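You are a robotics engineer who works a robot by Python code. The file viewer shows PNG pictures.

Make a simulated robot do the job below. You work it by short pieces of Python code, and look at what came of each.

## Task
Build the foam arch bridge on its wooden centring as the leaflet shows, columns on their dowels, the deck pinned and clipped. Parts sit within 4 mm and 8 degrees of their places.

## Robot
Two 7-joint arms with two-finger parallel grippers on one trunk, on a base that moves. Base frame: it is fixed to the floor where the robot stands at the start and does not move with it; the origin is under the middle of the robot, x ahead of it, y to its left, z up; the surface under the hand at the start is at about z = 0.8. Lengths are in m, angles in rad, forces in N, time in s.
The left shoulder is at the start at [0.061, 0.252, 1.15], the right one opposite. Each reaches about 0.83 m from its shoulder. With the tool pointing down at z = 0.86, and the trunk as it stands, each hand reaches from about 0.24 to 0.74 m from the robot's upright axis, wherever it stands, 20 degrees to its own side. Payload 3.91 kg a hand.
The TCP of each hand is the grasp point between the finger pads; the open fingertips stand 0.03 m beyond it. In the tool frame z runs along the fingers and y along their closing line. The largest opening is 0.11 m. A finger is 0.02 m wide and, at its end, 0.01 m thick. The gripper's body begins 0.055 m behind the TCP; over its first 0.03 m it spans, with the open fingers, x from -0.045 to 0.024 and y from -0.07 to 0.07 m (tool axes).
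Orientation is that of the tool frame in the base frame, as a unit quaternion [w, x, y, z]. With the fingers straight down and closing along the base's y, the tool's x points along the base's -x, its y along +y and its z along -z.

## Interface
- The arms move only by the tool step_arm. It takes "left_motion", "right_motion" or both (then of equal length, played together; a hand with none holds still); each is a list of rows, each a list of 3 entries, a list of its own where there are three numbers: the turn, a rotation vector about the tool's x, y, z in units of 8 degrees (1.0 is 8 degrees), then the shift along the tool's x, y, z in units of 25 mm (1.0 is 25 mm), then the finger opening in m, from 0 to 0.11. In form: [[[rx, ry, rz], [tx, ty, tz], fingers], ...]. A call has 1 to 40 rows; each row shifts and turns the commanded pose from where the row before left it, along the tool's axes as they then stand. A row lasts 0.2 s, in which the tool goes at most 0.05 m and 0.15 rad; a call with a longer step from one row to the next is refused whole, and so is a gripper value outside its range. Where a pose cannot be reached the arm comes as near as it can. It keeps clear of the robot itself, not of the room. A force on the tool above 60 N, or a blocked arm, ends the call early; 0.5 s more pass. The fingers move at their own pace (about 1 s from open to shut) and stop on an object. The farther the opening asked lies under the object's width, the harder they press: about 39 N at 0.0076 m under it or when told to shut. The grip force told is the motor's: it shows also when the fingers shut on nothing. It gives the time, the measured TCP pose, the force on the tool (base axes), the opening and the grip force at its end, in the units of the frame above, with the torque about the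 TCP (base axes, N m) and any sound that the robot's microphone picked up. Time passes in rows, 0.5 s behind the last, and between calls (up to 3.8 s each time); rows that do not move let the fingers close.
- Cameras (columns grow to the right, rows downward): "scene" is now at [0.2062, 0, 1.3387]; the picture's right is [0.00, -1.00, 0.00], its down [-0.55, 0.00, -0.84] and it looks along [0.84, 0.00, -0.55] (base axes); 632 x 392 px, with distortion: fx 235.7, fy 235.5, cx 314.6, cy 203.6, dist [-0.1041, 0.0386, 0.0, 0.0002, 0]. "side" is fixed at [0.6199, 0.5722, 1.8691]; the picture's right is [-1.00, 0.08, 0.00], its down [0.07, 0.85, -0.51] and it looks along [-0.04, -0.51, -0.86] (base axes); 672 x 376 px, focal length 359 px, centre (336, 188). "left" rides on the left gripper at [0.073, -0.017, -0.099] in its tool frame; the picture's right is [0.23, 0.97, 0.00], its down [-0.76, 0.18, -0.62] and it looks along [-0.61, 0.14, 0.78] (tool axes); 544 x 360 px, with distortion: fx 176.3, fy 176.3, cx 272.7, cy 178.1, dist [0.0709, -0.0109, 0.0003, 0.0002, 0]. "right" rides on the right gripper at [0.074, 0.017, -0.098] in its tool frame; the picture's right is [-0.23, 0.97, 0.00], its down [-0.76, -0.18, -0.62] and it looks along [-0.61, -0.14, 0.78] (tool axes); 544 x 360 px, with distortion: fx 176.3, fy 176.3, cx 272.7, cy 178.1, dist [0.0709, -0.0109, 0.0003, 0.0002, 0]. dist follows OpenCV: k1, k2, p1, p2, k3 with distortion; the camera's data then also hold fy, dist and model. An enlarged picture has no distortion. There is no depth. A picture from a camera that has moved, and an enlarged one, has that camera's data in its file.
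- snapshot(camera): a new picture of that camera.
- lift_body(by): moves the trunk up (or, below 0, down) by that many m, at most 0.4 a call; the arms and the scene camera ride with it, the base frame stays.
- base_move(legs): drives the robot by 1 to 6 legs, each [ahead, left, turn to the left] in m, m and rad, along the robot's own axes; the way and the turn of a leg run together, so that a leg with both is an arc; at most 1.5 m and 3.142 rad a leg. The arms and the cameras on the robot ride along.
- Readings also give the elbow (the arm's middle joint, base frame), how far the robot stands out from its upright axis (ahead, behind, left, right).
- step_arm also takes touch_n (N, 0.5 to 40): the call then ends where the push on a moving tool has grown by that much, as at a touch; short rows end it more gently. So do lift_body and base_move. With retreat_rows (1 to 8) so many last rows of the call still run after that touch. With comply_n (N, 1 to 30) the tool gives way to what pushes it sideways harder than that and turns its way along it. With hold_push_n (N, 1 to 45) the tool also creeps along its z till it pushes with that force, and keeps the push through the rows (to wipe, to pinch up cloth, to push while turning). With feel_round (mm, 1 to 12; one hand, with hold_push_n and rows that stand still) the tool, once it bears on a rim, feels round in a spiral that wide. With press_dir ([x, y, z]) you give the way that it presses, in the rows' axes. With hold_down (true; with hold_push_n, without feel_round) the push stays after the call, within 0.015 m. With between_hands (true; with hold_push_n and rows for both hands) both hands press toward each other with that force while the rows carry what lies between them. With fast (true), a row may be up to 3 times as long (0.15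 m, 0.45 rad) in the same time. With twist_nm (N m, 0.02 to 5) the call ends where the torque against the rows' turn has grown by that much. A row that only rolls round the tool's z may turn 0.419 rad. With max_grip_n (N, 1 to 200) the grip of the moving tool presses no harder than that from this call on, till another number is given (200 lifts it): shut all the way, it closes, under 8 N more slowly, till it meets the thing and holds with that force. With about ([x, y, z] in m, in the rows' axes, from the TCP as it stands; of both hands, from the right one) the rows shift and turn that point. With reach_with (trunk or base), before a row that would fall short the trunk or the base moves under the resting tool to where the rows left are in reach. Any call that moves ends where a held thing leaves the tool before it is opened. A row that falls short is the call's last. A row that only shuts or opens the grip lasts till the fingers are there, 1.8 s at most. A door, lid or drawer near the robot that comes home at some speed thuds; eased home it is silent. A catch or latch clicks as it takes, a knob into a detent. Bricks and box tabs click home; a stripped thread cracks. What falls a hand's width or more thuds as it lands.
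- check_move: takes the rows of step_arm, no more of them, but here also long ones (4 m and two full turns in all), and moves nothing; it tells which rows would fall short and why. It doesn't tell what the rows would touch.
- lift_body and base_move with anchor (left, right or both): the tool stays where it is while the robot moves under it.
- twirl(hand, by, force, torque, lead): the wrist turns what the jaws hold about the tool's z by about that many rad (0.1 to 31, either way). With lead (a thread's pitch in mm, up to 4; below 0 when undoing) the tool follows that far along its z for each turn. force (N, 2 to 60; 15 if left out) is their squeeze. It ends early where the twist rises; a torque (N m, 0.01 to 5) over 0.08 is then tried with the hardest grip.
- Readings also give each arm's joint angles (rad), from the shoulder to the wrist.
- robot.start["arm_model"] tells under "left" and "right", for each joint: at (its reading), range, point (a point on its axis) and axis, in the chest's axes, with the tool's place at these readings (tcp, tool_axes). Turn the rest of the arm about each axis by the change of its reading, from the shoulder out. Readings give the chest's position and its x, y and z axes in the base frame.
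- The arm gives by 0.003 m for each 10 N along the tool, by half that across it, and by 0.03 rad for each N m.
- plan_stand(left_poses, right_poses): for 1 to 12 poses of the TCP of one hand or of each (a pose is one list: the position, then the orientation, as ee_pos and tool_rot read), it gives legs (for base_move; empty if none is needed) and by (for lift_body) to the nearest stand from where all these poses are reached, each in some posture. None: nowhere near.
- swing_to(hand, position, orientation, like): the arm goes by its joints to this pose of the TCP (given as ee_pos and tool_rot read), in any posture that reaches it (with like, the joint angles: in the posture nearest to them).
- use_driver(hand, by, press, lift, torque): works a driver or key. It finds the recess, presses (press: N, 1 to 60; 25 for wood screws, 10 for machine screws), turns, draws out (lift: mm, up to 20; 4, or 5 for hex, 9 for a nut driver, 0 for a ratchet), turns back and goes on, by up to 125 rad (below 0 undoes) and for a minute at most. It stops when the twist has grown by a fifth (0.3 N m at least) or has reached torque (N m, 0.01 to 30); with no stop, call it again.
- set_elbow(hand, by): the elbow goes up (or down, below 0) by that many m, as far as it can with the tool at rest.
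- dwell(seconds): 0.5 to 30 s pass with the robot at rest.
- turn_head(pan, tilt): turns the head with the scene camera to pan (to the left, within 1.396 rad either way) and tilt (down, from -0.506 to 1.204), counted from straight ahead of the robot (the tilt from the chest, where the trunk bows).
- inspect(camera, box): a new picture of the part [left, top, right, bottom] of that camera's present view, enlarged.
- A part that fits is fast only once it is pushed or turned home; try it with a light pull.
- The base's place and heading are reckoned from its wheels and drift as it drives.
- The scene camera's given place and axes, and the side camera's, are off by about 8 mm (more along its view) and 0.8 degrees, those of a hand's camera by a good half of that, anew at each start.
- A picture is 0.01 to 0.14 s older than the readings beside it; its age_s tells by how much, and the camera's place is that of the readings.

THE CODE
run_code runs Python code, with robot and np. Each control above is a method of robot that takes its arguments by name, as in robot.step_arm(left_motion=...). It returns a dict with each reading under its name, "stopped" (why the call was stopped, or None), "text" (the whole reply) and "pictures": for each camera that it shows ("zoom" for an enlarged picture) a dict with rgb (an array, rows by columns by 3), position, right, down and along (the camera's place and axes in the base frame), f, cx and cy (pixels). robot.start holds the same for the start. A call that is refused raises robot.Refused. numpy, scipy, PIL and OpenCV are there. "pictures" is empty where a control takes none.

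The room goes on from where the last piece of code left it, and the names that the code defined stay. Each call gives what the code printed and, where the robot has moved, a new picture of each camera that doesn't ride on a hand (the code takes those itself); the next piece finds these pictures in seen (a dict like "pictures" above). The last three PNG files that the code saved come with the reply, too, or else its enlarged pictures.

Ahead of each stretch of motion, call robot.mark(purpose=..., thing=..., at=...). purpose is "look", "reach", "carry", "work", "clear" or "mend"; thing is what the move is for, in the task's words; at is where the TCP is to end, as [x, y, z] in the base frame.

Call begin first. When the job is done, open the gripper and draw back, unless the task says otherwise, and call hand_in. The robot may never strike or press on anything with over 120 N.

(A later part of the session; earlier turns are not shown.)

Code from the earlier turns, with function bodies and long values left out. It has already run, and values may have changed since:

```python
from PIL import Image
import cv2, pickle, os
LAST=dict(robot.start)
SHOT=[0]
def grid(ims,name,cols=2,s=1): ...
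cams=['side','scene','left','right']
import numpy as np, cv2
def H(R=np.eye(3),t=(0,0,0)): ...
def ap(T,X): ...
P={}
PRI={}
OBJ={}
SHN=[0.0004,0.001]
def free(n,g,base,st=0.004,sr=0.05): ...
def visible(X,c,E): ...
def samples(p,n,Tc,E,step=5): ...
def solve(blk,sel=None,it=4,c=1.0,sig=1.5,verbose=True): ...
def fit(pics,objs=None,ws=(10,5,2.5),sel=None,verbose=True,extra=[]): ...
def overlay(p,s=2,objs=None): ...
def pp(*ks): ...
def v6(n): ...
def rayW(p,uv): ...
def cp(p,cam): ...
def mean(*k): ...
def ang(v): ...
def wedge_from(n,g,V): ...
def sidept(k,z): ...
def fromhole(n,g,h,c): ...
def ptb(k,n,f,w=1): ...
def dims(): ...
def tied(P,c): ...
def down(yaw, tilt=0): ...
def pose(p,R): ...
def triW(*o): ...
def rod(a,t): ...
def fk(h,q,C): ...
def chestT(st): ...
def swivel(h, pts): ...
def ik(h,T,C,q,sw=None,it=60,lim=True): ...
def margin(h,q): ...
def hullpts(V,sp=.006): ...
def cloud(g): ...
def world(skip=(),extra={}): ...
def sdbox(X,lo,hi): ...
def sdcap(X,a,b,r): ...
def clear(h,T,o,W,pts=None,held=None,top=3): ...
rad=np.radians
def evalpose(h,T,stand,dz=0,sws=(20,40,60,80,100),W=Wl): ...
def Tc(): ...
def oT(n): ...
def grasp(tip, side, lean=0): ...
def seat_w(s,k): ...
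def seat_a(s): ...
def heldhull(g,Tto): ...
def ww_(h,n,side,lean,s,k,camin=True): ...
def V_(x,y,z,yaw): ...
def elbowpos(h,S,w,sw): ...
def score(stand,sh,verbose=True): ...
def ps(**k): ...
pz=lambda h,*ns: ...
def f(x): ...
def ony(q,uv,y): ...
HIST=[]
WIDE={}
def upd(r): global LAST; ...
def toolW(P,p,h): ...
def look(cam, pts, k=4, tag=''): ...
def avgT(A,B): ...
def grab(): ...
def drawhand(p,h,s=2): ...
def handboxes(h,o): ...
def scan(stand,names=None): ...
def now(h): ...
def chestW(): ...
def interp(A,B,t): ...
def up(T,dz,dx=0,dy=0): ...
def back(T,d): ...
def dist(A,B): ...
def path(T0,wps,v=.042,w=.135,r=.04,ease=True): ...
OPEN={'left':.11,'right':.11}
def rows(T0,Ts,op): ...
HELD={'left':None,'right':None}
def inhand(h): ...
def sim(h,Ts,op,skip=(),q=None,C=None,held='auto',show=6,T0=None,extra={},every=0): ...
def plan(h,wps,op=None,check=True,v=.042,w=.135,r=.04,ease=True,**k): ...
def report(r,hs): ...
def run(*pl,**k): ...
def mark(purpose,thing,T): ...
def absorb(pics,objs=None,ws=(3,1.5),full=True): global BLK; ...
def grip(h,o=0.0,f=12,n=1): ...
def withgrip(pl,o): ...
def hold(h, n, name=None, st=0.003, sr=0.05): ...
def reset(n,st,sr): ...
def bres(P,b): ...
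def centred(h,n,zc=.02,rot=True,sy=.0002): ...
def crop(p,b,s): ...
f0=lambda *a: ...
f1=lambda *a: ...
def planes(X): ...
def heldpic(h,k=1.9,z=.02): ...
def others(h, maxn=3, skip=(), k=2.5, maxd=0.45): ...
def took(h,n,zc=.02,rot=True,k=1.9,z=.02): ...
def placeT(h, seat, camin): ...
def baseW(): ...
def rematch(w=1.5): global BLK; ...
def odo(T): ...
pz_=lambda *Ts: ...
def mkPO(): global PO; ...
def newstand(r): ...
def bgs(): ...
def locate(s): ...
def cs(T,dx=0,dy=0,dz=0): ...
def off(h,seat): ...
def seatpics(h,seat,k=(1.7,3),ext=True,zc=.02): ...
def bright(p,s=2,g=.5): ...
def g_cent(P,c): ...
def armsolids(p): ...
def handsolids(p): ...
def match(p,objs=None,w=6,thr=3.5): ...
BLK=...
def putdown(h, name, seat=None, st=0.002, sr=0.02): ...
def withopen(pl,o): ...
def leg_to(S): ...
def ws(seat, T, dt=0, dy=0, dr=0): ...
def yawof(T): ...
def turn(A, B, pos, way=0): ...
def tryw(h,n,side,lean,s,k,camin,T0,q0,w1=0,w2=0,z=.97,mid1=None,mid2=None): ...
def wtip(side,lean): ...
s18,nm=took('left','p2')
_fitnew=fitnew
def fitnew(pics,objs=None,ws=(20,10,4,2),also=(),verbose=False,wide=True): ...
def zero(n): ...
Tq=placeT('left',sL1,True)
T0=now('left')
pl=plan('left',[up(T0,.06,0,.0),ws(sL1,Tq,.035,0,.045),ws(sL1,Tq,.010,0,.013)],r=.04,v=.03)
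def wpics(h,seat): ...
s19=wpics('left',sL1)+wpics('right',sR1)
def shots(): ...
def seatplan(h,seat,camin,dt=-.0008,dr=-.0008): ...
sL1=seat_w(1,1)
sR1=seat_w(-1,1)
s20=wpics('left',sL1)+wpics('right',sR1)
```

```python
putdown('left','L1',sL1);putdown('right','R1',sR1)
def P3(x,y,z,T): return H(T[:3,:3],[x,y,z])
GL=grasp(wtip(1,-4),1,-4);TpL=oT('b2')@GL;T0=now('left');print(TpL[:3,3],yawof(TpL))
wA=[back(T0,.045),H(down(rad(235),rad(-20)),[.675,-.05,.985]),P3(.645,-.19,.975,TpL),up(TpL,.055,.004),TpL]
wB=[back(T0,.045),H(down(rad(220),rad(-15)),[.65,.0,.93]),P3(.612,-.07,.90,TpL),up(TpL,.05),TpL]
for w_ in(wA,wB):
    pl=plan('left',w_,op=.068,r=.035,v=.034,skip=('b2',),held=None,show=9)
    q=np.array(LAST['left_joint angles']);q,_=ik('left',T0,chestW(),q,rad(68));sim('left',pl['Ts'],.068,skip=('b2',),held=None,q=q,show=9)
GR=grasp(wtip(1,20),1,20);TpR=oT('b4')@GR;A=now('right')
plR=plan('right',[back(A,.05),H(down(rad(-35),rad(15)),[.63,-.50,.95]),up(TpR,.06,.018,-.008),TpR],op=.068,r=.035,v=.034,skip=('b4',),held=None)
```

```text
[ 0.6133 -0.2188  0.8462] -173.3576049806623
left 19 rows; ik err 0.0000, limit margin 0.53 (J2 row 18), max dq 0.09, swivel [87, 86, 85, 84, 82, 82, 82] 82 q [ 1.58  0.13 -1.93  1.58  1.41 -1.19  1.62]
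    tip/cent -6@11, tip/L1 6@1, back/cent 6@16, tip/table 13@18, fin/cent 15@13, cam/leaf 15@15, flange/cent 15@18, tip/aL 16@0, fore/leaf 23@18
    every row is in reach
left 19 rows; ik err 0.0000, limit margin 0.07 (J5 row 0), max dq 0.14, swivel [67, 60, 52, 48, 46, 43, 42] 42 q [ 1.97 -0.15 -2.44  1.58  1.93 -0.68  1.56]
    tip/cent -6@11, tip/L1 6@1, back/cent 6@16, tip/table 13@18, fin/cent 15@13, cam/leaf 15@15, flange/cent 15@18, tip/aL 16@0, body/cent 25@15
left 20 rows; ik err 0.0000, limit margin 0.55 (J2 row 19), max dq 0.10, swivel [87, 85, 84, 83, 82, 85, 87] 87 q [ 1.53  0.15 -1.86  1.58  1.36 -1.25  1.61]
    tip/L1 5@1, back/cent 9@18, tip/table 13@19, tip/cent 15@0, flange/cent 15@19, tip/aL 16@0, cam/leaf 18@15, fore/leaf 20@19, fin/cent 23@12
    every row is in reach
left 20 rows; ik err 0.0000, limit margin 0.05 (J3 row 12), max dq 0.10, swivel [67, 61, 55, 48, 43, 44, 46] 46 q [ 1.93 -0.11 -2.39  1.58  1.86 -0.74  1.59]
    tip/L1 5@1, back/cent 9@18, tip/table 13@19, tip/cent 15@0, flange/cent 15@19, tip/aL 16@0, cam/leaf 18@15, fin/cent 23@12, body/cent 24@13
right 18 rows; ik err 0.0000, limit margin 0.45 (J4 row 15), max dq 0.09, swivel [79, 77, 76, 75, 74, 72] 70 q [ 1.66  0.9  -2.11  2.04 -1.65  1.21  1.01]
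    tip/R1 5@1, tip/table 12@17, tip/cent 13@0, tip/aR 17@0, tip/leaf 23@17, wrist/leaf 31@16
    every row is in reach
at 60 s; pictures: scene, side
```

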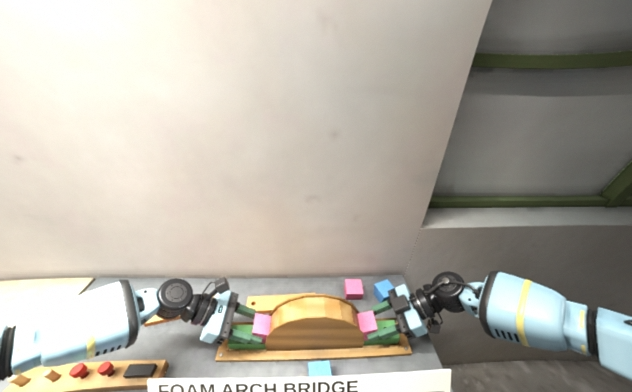

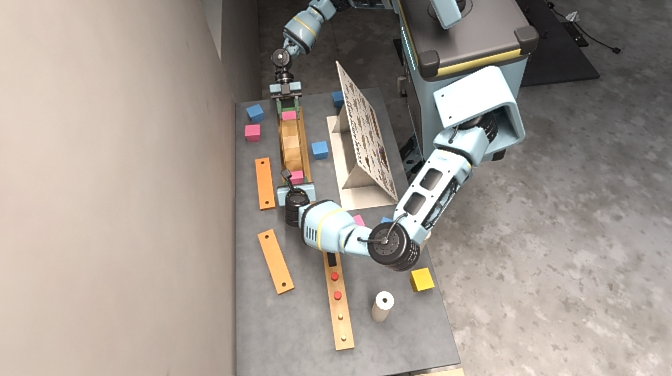

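```python
GL=grasp((0.001,0,.014),1,-2);TpL=oT('b2')@GL
plL=plan('left',[back(T0,.06),H(down(rad(220),rad(-12)),[.65,.01,.935]),P3(.614,-.10,.902,TpL)],op=.068,r=[.02,.035],v=.034,held=None)
plR=plan('right',[back(A,.06),H(down(rad(-35),rad(15)),[.63,-.505,.95]),up(TpR,.055,.016,-.006)],op=.068,r=[.02,.035],v=.034,held=None)
mark('reach','blue arch wedges',TpL)
r=run(withopen(plL,.068),withopen(plR,.068))
s21=look('left',['b2'],2.5)+others('left',2,k=2.2)+look('right',['b4'],2.2)+others('right',2,k=2.2)+look('scene',['L1','R1'],6)+look('side',['R1'],6)
fitnew(s21,ws=(10,5,2,1.5),also=('L1','R1'));print(v6('L1')*1000,v6('R1')*1000,v6('sh21left')*1000,v6('sh21right')*1000)
grid([overlay(p,1.1) for p in s21],'a.png')
pl=plan('left',[up(TpL,.052),TpL],op=.068,r=.015,v=.025,skip=('b2',),show=9)
```

```text
left 16 rows; ik err 0.0000, limit margin 0.58 (J4 row 15), max dq 0.08, swivel [87, 86, 85, 85, 84, 83, 83, 83] 83 q [ 1.65  0.52 -1.85  1.94  1.35 -1.29  1.58]
    tip/L1 5@11, tip/cent 15@0, tip/aL 16@0, fin/cent 18@13, cam/leaf 18@15, body/cent 21@14
    every row is in reach
right 17 rows; ik err 0.0000, limit margin 0.43 (J4 row 16), max dq 0.09, swivel [79, 78, 77, 76, 76, 75, 75, 74, 73] 73 q [ 1.76  0.96 -2.05  2.08 -1.54  1.33  0.97]
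    tip/R1 9@0, tip/cent 13@0, tip/aR 17@0, tip/b4 28@16, wrist/leaf 38@16, body/leaf 39@16
    every row is in reach
left t 64.5 at [ 0.6137 -0.1001  0.9   ] F [-0.1, 0.0, 0.3] M [-0.02, -0.01, 0.03] open 0.0685 grip 0.0 q [ 1.64  0.52 -1.84  1.94  1.34 -1.3   1.58] sw 84
right t 64.5 at [ 0.5401 -0.4719  0.8989] F [-0.4, 0.1, 0.3] M [0.02, -0.02, -0.01] open 0.0681 grip 0.0 q [ 1.76  0.96 -2.06  2.09 -1.55  1.32  0.98] sw 74
["left joints allow a turn about the tool's z of: [4.538, -1.396]", "right joints allow a turn about the tool's z of: [1.92, -3.84]", 'stops so far: 1']
   off aim (tool mm, deg) [ 0.2 -0.1  2. ] [-0.19 -0.19  0.04]
   off aim (tool mm, deg) [0.7 0.1 2.6] [ 0.01  0.07 -0.05]
fit 2611 med 0.15 {'leaf': (3, 0.76), 'b1': (134, 0.13), 'b2': (508, 0.13), 'aL': (27, 0.16), 'b4': (229, 0.16), 'R1': (115, 0.14), 'L1': (20, 0.04), 'cent': (1253, 0.16), 'aR': (139, 0.14), 'p1': (143, 0.2), 'd1': (40, 0.06)}
[-0.2562 -0.2499  0.2669  1.4556 -0.9242 -0.1712] [-0.093  -0.3578  0.4893  0.0316  2.8483  4.5331] [-0.8494 -0.6872  0.141  -0.3592 -0.9981 -0.0847] [-1.9842  0.21    0.5974 -0.0657 -0.0979 -0.1508]
left 9 rows; ik err 0.0000, limit margin 0.55 (J2 row 8), max dq 0.06, swivel [84, 85, 86, 86, 87, 88, 88, 88, 88] 88 q [ 1.52  0.15 -1.85  1.62  1.3  -1.27  1.66]
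    back/cent 12@2, cam/leaf 13@4, tip/table 14@8, fore/leaf 16@8, flange/cent 21@8, body/cent 27@0, upper/leaf 32@8, elbow/leaf 32@8, tip/cent 33@8
    every row is in reach
at 65 s; pictures: scene, side, a.png
```

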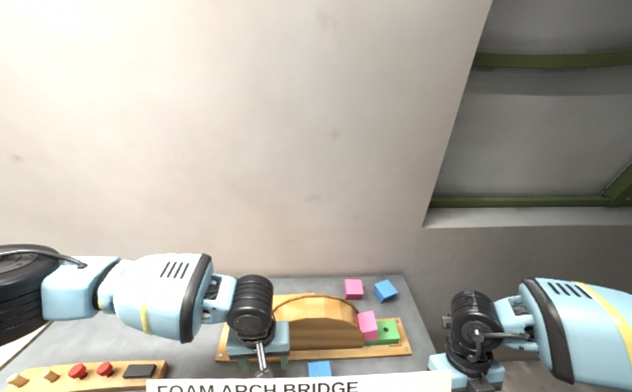

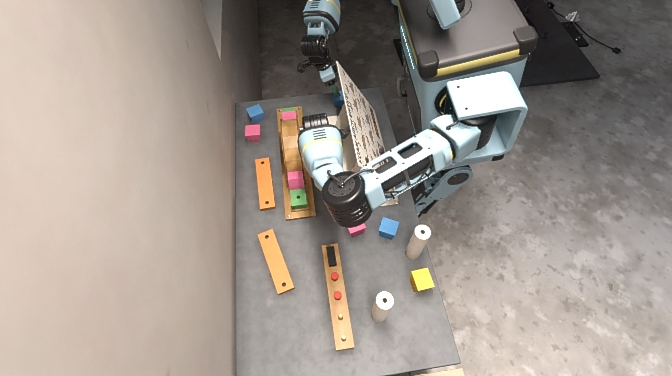

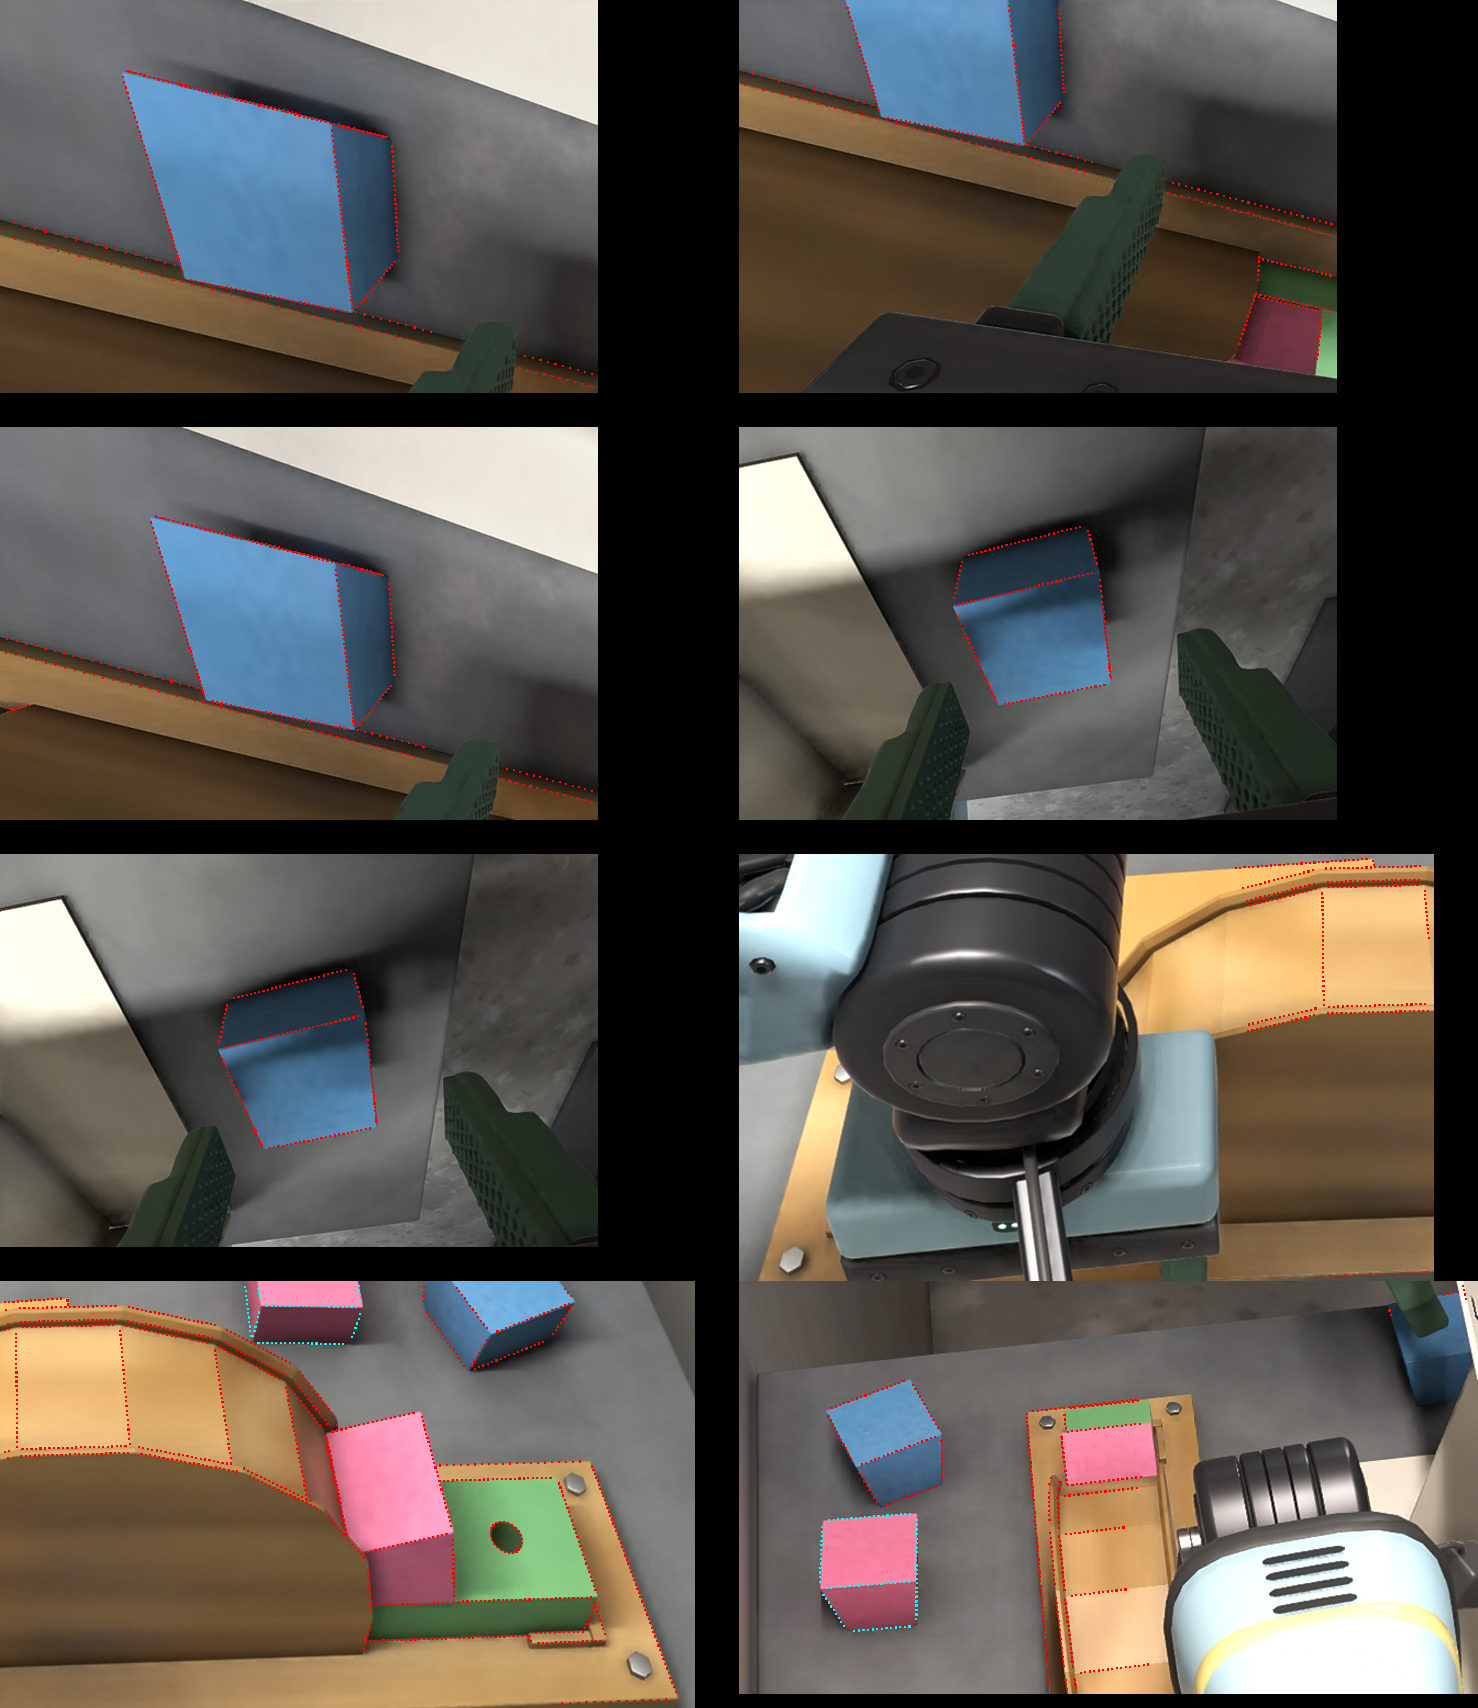

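```python
absorb(s21,ws=(1.5,));TpL=oT('b2')@GL;TpR=oT('b4')@GR
mark('reach','blue arch wedge',TpL)
r=upd(robot.set_elbow(hand='left',by=0.055));report(r,['left'])
s22=look('left',['b2'],2.5)+others('left',2,k=2.2)+look('right',['b4'],2.2);fitnew(s22,ws=(10,5,2,1.5))
plL=plan('left',[up(TpL,.046,-.001),TpL],op=.068,r=.015,v=.022,skip=('b2',),show=9)
plR=plan('right',[TpR],op=.068,v=.015,skip=('b4',))
```

```text
n 76098 par 419 med 0.162 <1px 0.975
left t 65.5 at [ 0.6142 -0.1019  0.8998] F [0.7, 0.2, -0.6] M [0.01, 0.01, 0.0] open 0.0685 grip 0.0 q [ 1.82  0.45 -2.06  1.94  1.44 -1.11  1.62] sw 71
['stops so far: 1']
fit 1007 med 0.14 {'b2': (510, 0.11), 'aL': (30, 0.14), 'b4': (112, 0.2), 'L1': (20, 0.05), 'cent': (335, 0.17)}
left 9 rows; ik err 0.0000, limit margin 0.49 (J2 row 8), max dq 0.06, swivel [71, 72, 72, 73, 74, 74, 74, 74, 74] 74 q [ 1.67  0.09 -2.04  1.61  1.44 -1.1   1.69]
    back/cent 12@2, tip/table 14@8, cam/leaf 16@2, flange/cent 21@8, fore/leaf 22@8, body/cent 27@0, tip/cent 33@8, tip/leaf 35@8, wrist/leaf 36@5
    every row is in reach
right 6 rows; ik err 0.0000, limit margin 0.43 (J4 row 0), max dq 0.02, swivel [73, 72, 72, 71, 71, 71] 71 q [ 1.65  0.9  -2.1   2.04 -1.65  1.22  1.01]
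    tip/table 12@5, tip/leaf 23@5, wrist/leaf 30@2, fore2/leaf 33@2, body/leaf 40@0, flange/leaf 49@0
    every row is in reach
at 66 s; pictures: scene, side, 416_zoom.png, 417_zoom.png, 418_zoom.png
```

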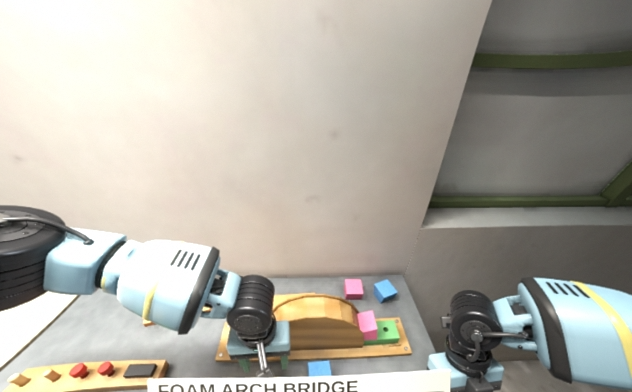

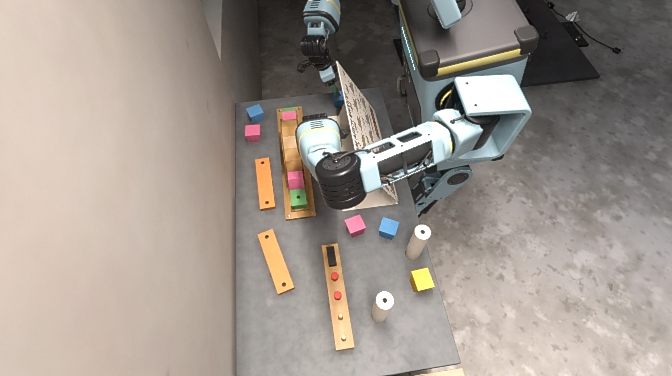

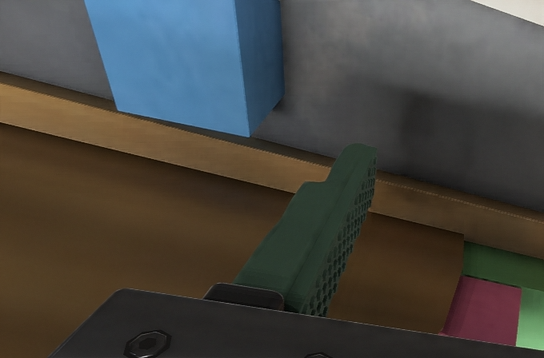

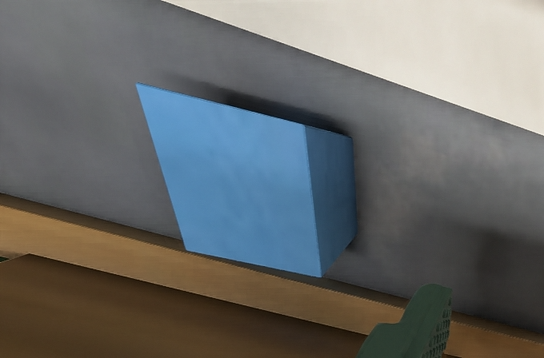

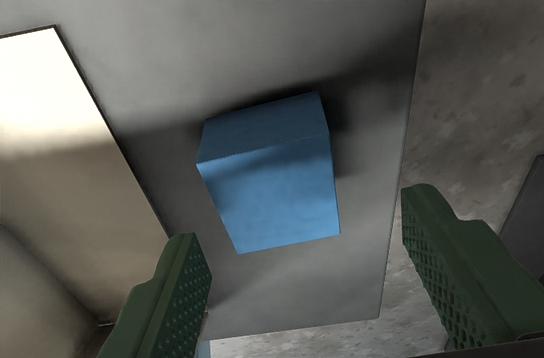

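```python
def chain(h,parts,op=None,check=True,**k):
    # several eased stretches in one motion; parts: (waypoints, v, r)
    T0=now(h);A=T0;Ts=[]
    for wps,v,r_ in parts:
        t,_=path(A,wps,v,.135,r_);Ts+=t;A=t[-1]
    op=OPEN[h] if op is None else op;R_=rows(T0,Ts,op)
    if check:
        sim(h,Ts,op,**k)
        if len(R_)<=40: print('   ',robot.check_move(**{h+'_motion':R_})['text'])
    return dict(h=h,rows=R_,Ts=Ts,T=Ts[-1])
def pad(pl,n):
    pl=dict(pl);pl['rows']=pl['rows']+[[[0,0,0],[0,0,0],pl['rows'][-1][2]]]*(n-len(pl['rows']));return pl
plL=chain('left',[([up(TpL,.046,-.001)],.03,.01),([TpL],.02,.01)],check=False)
n=max(len(plL['rows']),len(plR['rows']))
r=run(withgrip(pad(plL,n),0.0),withgrip(pad(plR,n),0.0),max_grip_n=15)
s23,nm=took('left','b2');BLK.append(centred('left',nm));os.rename('a.png','b.png');Image.open('b.png').save('b.png')
s23r,nm=took('right','b4');BLK.append(centred('right',nm))
```

```text
left t 69.1 at [ 0.6108 -0.2159  0.8486] F [-0.3, -0.7, 0.7] M [0.02, 0.05, 0.0] open 0.0493 grip 14.3 q [ 1.68  0.1  -2.04  1.63  1.45 -1.09  1.69] sw 74
right t 69.1 at [ 0.5266 -0.466   0.8479] F [-0.3, 0.1, -0.5] M [0.02, -0.01, 0.0] open 0.0493 grip 14.0 q [ 1.64  0.91 -2.09  2.04 -1.65  1.23  1.01] sw 72
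["left joints allow a turn about the tool's z of: [4.712, -1.396]", "right joints allow a turn about the tool's z of: [1.92, -4.014]", 'stops so far: 1']
   off aim (tool mm, deg) [ 0.8  3.1 -2. ] [0.13 0.33 0.01]
   off aim (tool mm, deg) [ 1.6  0.5 -2. ] [0.06 0.16 0.1 ]
fit 692 med 0.27 {'rack': (11, 0.18), 'aL': (11, 0.39), 'R1': (65, 0.51), 'cent': (338, 0.28), 'aR': (155, 0.26), 'd2': (112, 0.18)}
fit 888 med 0.24 {'rack': (10, 0.25), 'aL': (11, 0.34), 'R1': (65, 0.5), 'cent': (342, 0.28), 'aR': (155, 0.25), 'd2': (112, 0.17), 'b2h': (193, 0.16)}
moved by grip [ 0.  -2.4  0.3  0.4  1.8 -0.6] centre in tool [-0.6 -0.  25.3] shot [-1.  -0.6  0.3  0.3  0.4  0.8]
no background need at least one array to concatenate
fit 124 med 0.29 {'b4h': (124, 0.29)}
moved by grip [ 1.6 -0.5  0.6 -0.6 -2.7 -2.6] centre in tool [ 0.6  0.  26. ] shot [-0.  0. -0. -0. -0. -0.]
at 69 s; pictures: scene, side, b.png, a.png
```

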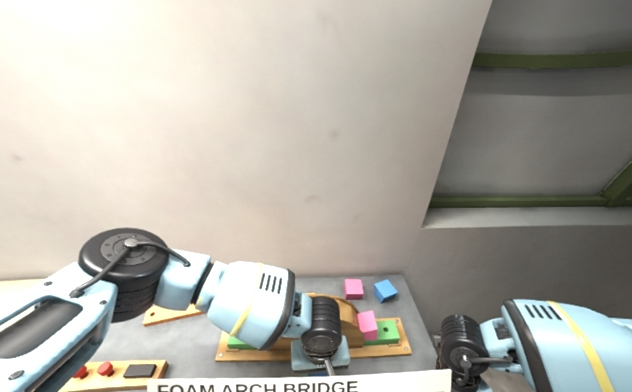

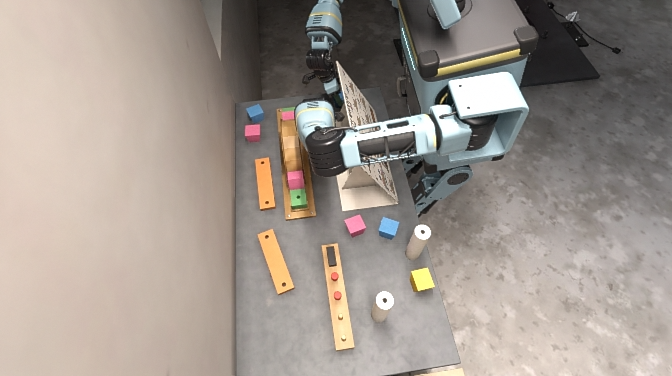

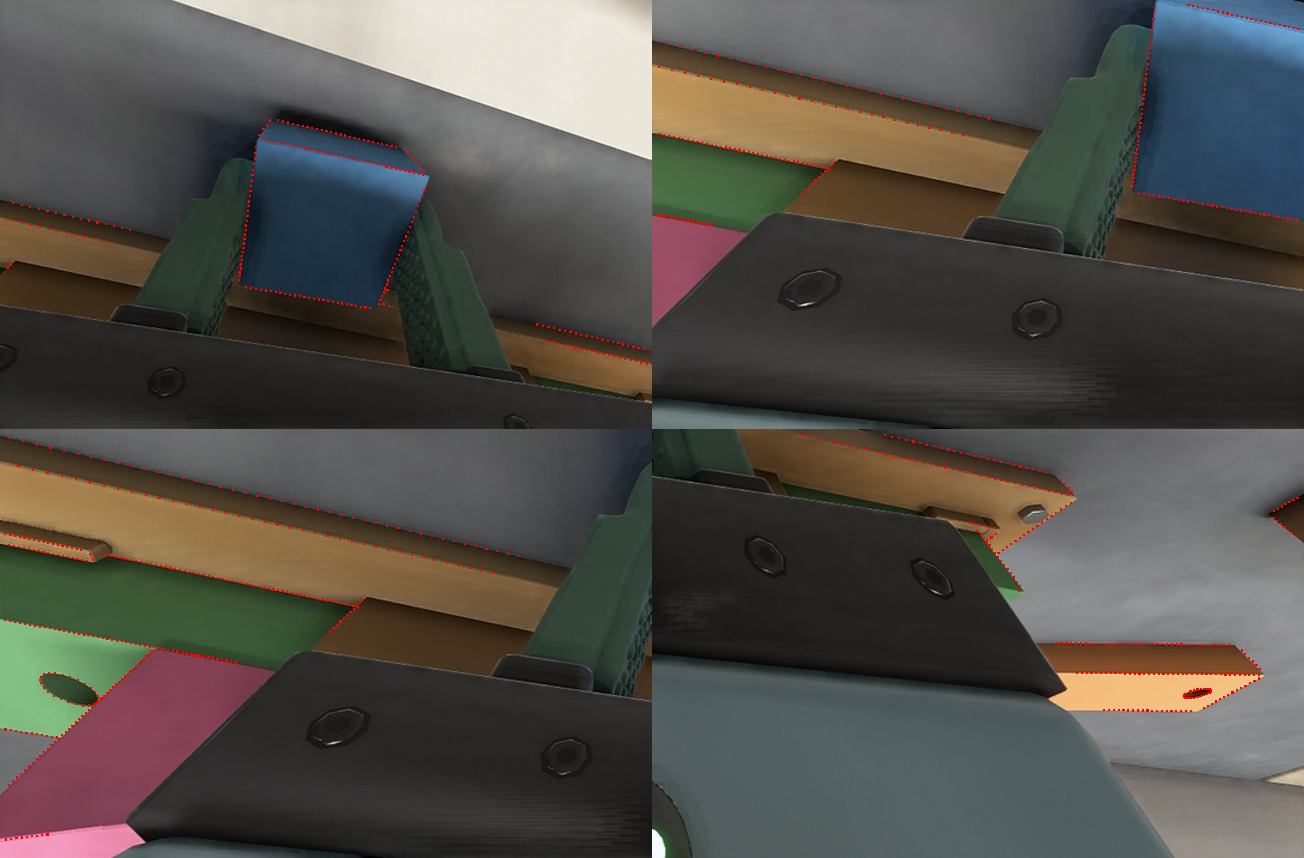

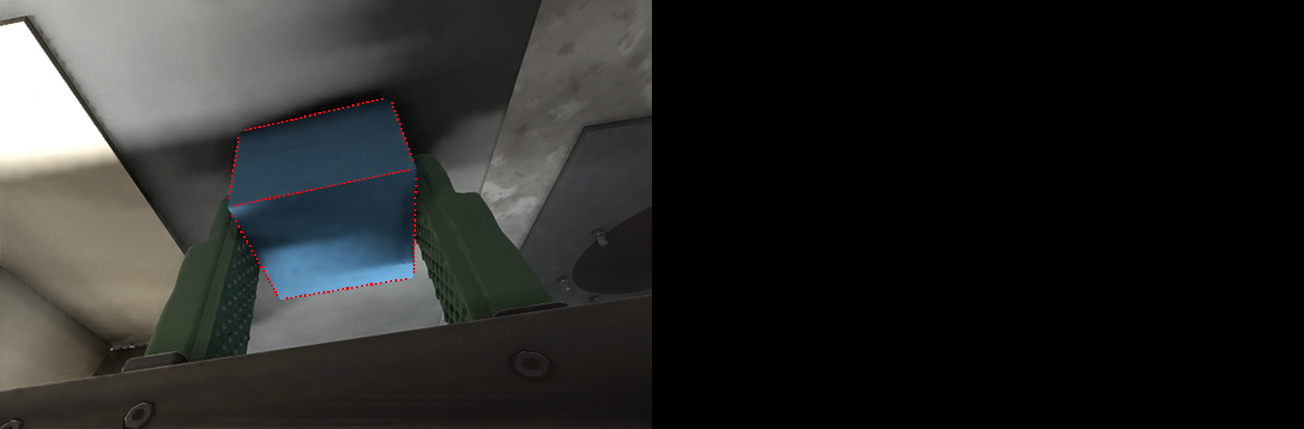

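```python
sL2=seat_w(1,2);sR2=seat_w(-1,2);T0=now('left');A=now('right')
def hovw(seat,T): return ws(seat,T,.010,0,.013)
for camin in(True,False):
    Tq=placeT('left',sL2,camin);print(camin,Tq[:3,3])
    plL=plan('left',[up(T0,.03),P3(.607,-.06,.89,T0),H(down(rad(215 if camin else 160),rad(-8 if camin else 8)),[.625,.02,.935]),ws(sL2,Tq,.025,0,.06),hovw(sL2,Tq)],r=[.015,.03,.04,.03],v=.034,show=8)
Tr=placeT('right',sR2,True)
plR=plan('right',[up(A,.05,.015,-.006),H(down(rad(35),rad(5)),[.62,-.47,.95]),ws(sR2,Tr,.025,0,.06),hovw(sR2,Tr)],r=.04,v=.03)
```

```text
True [ 0.6991 -0.0685  0.9232]
left 22 rows; ik err 0.0000, limit margin 0.29 (J5 row 20), max dq 0.10, swivel [74, 71, 69, 72, 75, 77, 80, 81] 81 q [ 1.44  0.9  -1.7   1.66  2.58 -0.63  1.55]
    held/cent 7@21, held/table 8@0, held/L1 12@21, back/cent 13@2, cam/leaf 20@3, tip/cent 22@21, flange/cent 23@0, tip/table 23@0
    every row is in reach
False [ 0.6993 -0.069   0.9241]
left 22 rows; ik err 0.0000, limit margin 0.35 (J4 row 10), max dq 0.34, swivel [74, 71, 68, 68, 69, 70, 79, 82] 82 q [ 1.46  0.9  -1.69  1.69  2.39 -0.63 -1.4 ]
    cam/leaf 7@7, held/cent 7@21, held/table 9@0, held/L1 12@21, back/cent 13@2, tip/cent 22@21, flange/cent 23@0, tip/table 23@0
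    every row is in reach
right 18 rows; ik err 0.0000, limit margin 0.43 (J4 row 2), max dq 0.19, swivel [72, 75, 77, 79, 81, 85] 85 q [ 1.57  0.81 -1.68  1.65 -1.14  0.86 -1.05]
    held/table 7@0, held/cent 7@17, held/R1 12@17, tip/table 20@0, tip/cent 20@17, tip/R1 24@17
    every row is in reach
at 69 s; pictures: scene, side
```

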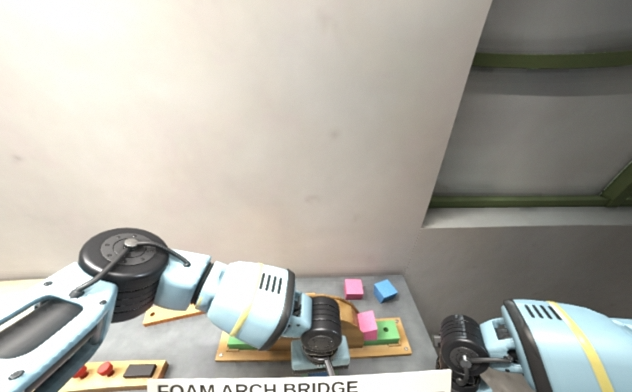

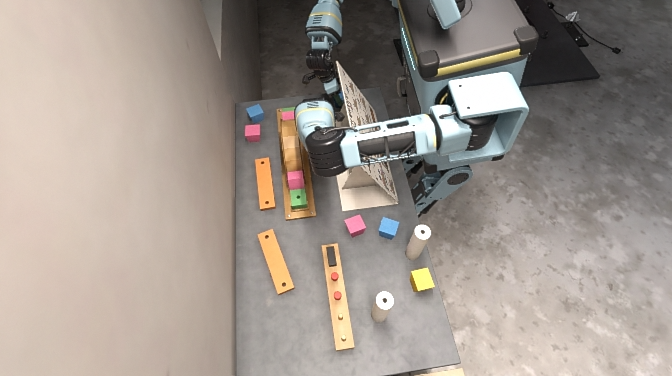

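```python
Tq=placeT('left',sL2,True)
plL=plan('left',[up(T0,.03),P3(.607,-.06,.89,T0),H(down(rad(215),rad(-8)),[.622,.025,.94]),ws(sL2,Tq,.028,0,.065),hovw(sL2,Tq)],r=[.015,.03,.04,.03],v=.032,check=False)
mark('carry','blue arch wedges',Tq);r=run(plL,plR)
s24=wpics('left',sL2)+wpics('right',sR2);fitnew(s24,ws=(10,5,2,1.5));absorb(s23+s23r+s24,ws=(1.5,));off('left',sL2);off('right',sR2);print(v6('L1')*1000,v6('R1')*1000)
grid([overlay(p,1.1) for p in s24[:1]+s24[4:7]+s24[10:]],'a.png')
```

```text
left t 74.0 at [ 0.6981 -0.0638  0.9391] F [-0.8, 0.0, 0.6] M [-0.01, 0.01, 0.01] open 0.0492 grip 13.9 q [ 1.39  0.91 -1.63  1.67  2.48 -0.65  1.62] sw 85
right t 74.0 at [ 0.7136 -0.3448  0.9433] F [0.1, -0.3, -0.2] M [0.01, -0.02, 0.0] open 0.0492 grip 12.1 q [ 1.56  0.81 -1.66  1.66 -1.16  0.86 -1.04] sw 86
["left joints allow a turn about the tool's z of: [4.887, -1.571]", "right joints allow a turn about the tool's z of: [4.712, -1.92]", 'stops so far: 1']
   off aim (tool mm, deg) [1.4 0.7 1.1] [-0.25 -0.3   0.32]
   off aim (tool mm, deg) [-1.7 -0.1  1.6] [-0.04 -0.13 -0.06]
fit 5962 med 0.20 {'leaf': (11, 0.74), 'b1': (137, 0.19), 'aL': (105, 0.16), 'R1': (85, 0.37), 'b4h': (339, 1.03), 'L1': (112, 0.33), 'cent': (2988, 0.21), 'aR': (119, 0.2), 'p1': (533, 0.16), 'b2h': (601, 0.37), 'd1': (932, 0.09)}
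n 83079 par 461 med 0.163 <1px 0.972
part vs seat: mm [-13.34   1.25   9.89] deg [ 0.16 -0.27 -0.32]
part vs seat: mm [-9.09 -0.17 10.3 ] deg [-0.03  0.12  0.09]
[ 0.033  -0.4613  0.4359  1.8587 -0.4438  2.3207] [ 0.0018 -0.2069  0.5617  3.0334 -3.9255  7.5866]
at 74 s; pictures: scene, side, a.png
```

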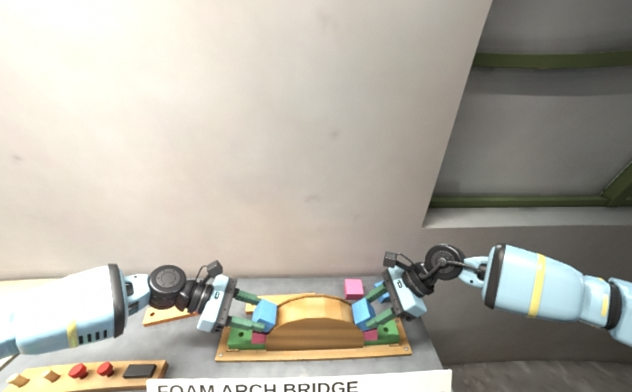

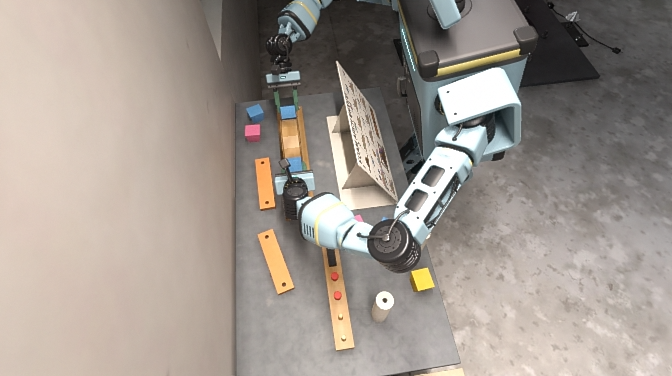

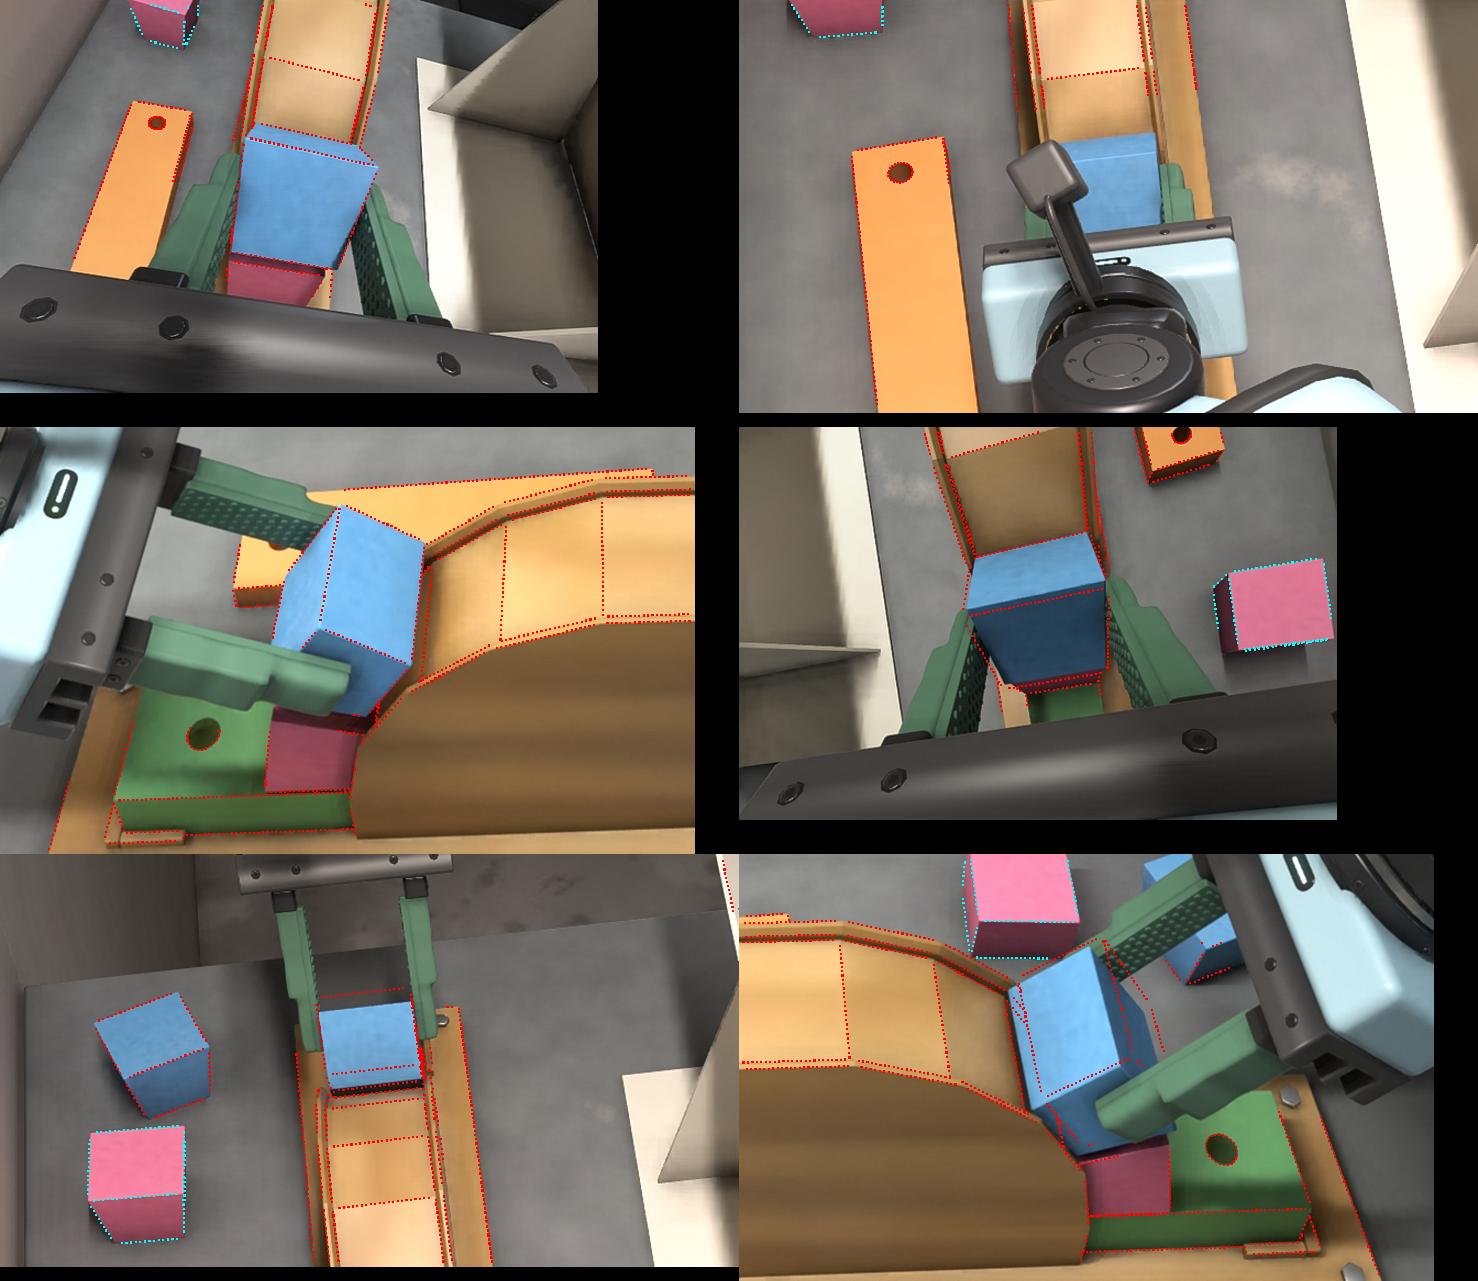

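```python
def rehold(h,pics,tries=None,st=(.006,.0005,.006),sr=(.006,.15,.006)):
    global BLK
    n=HELD[h];I=inhand(h);OBJ[n]['t1']=SHOT[0];name=n+'x'
    BLK=[b for b in BLK if not(b['n']==n and b['p'].get('shot',-1)>=SHOT[0])]
    free(name,OBJ[n]['g'],lambda P,p:(toolW(P,p,h) if p is not None else now(h))@I,st,sr);OBJ[name]['held']=h;HELD[h]=name
    best=None
    for t in tries or [np.zeros(6)]:
        for i in range(6):P[name+'.%d'%i]=t[i]
        b=fit(pics,[name],ws=(16,8,4,2),sel=lambda k:k.startswith(name+'.'),verbose=False);r=np.concatenate([bres(P,x) for x in b]);sc=np.sum(np.abs(r)<.7)
        print(sc,len(r),np.round(v6(name)*1000,1))
        if best is None or sc>best[0]: best=(sc,v6(name))
    for i in range(6):P[name+'.%d'%i]=best[1][i]
    return name
pr=s24[6:8]+s24[10:]
rehold('right',pr,[np.array([x,0,z,0,a,0]) for x in(-.003,.003) for z in(-.005,0) for a in(-.12,0,.12)])
off('right',sR2);print(inhand('right'))
grid([overlay(p,1.2) for p in pr]+[overlay(WIDE[23]['right'],1.2),overlay(WIDE[24]['right'],1.2)],'a.png');print([h['text'].split('\n')[-3:] for h in HIST[-1:]])
```

```text
383 435 [-4.7  0.1 -5.5  1.6 38.2 -0.5]
381 435 [-4.7  0.1 -5.5  1.7 38.2 -0.4]
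381 435 [-4.7  0.1 -5.5  1.6 38.1 -0.5]
213 322 [   0.4    0.1   -1.6   -1.2 -100.2    1.4]
381 436 [-4.7  0.1 -5.5  1.6 38.2 -0.4]
385 435 [-4.7  0.1 -5.5  1.6 38.2 -0.5]
382 436 [-4.7  0.1 -5.5  1.7 38.2 -0.4]
384 436 [-4.7  0.1 -5.5  1.7 38.2 -0.4]
175 286 [  0.4   0.1  -3.6  -1.6 195.2   2.9]
210 322 [ -0.    0.1  -1.9   0.4 -88.1  -0. ]
383 436 [-4.7  0.1 -5.5  1.7 38.2 -0.4]
364 431 [-4.7  0.1 -5.4  2.2 46.8  0.6]
part vs seat: mm [-4.41 -0.28  4.76] deg [-0.12 -2.07  0.06]
[[ 0.951  -0.0011 -0.3092  0.0057]
 [-0.0012 -1.     -0.0004 -0.0001]
 [-0.3092  0.0007 -0.951   0.0517]
 [ 0.      0.      0.      1.    ]]
[['chest axes: [[0.9734, -0.0036, -0.2292], [0.0037, 1.0, 0.0], [0.2292, -0.0009, 0.9734]]', 'head pan, tilt: [0.0, 0.578]', 'stops so far: 1']]
at 74 s; pictures: a.png
```

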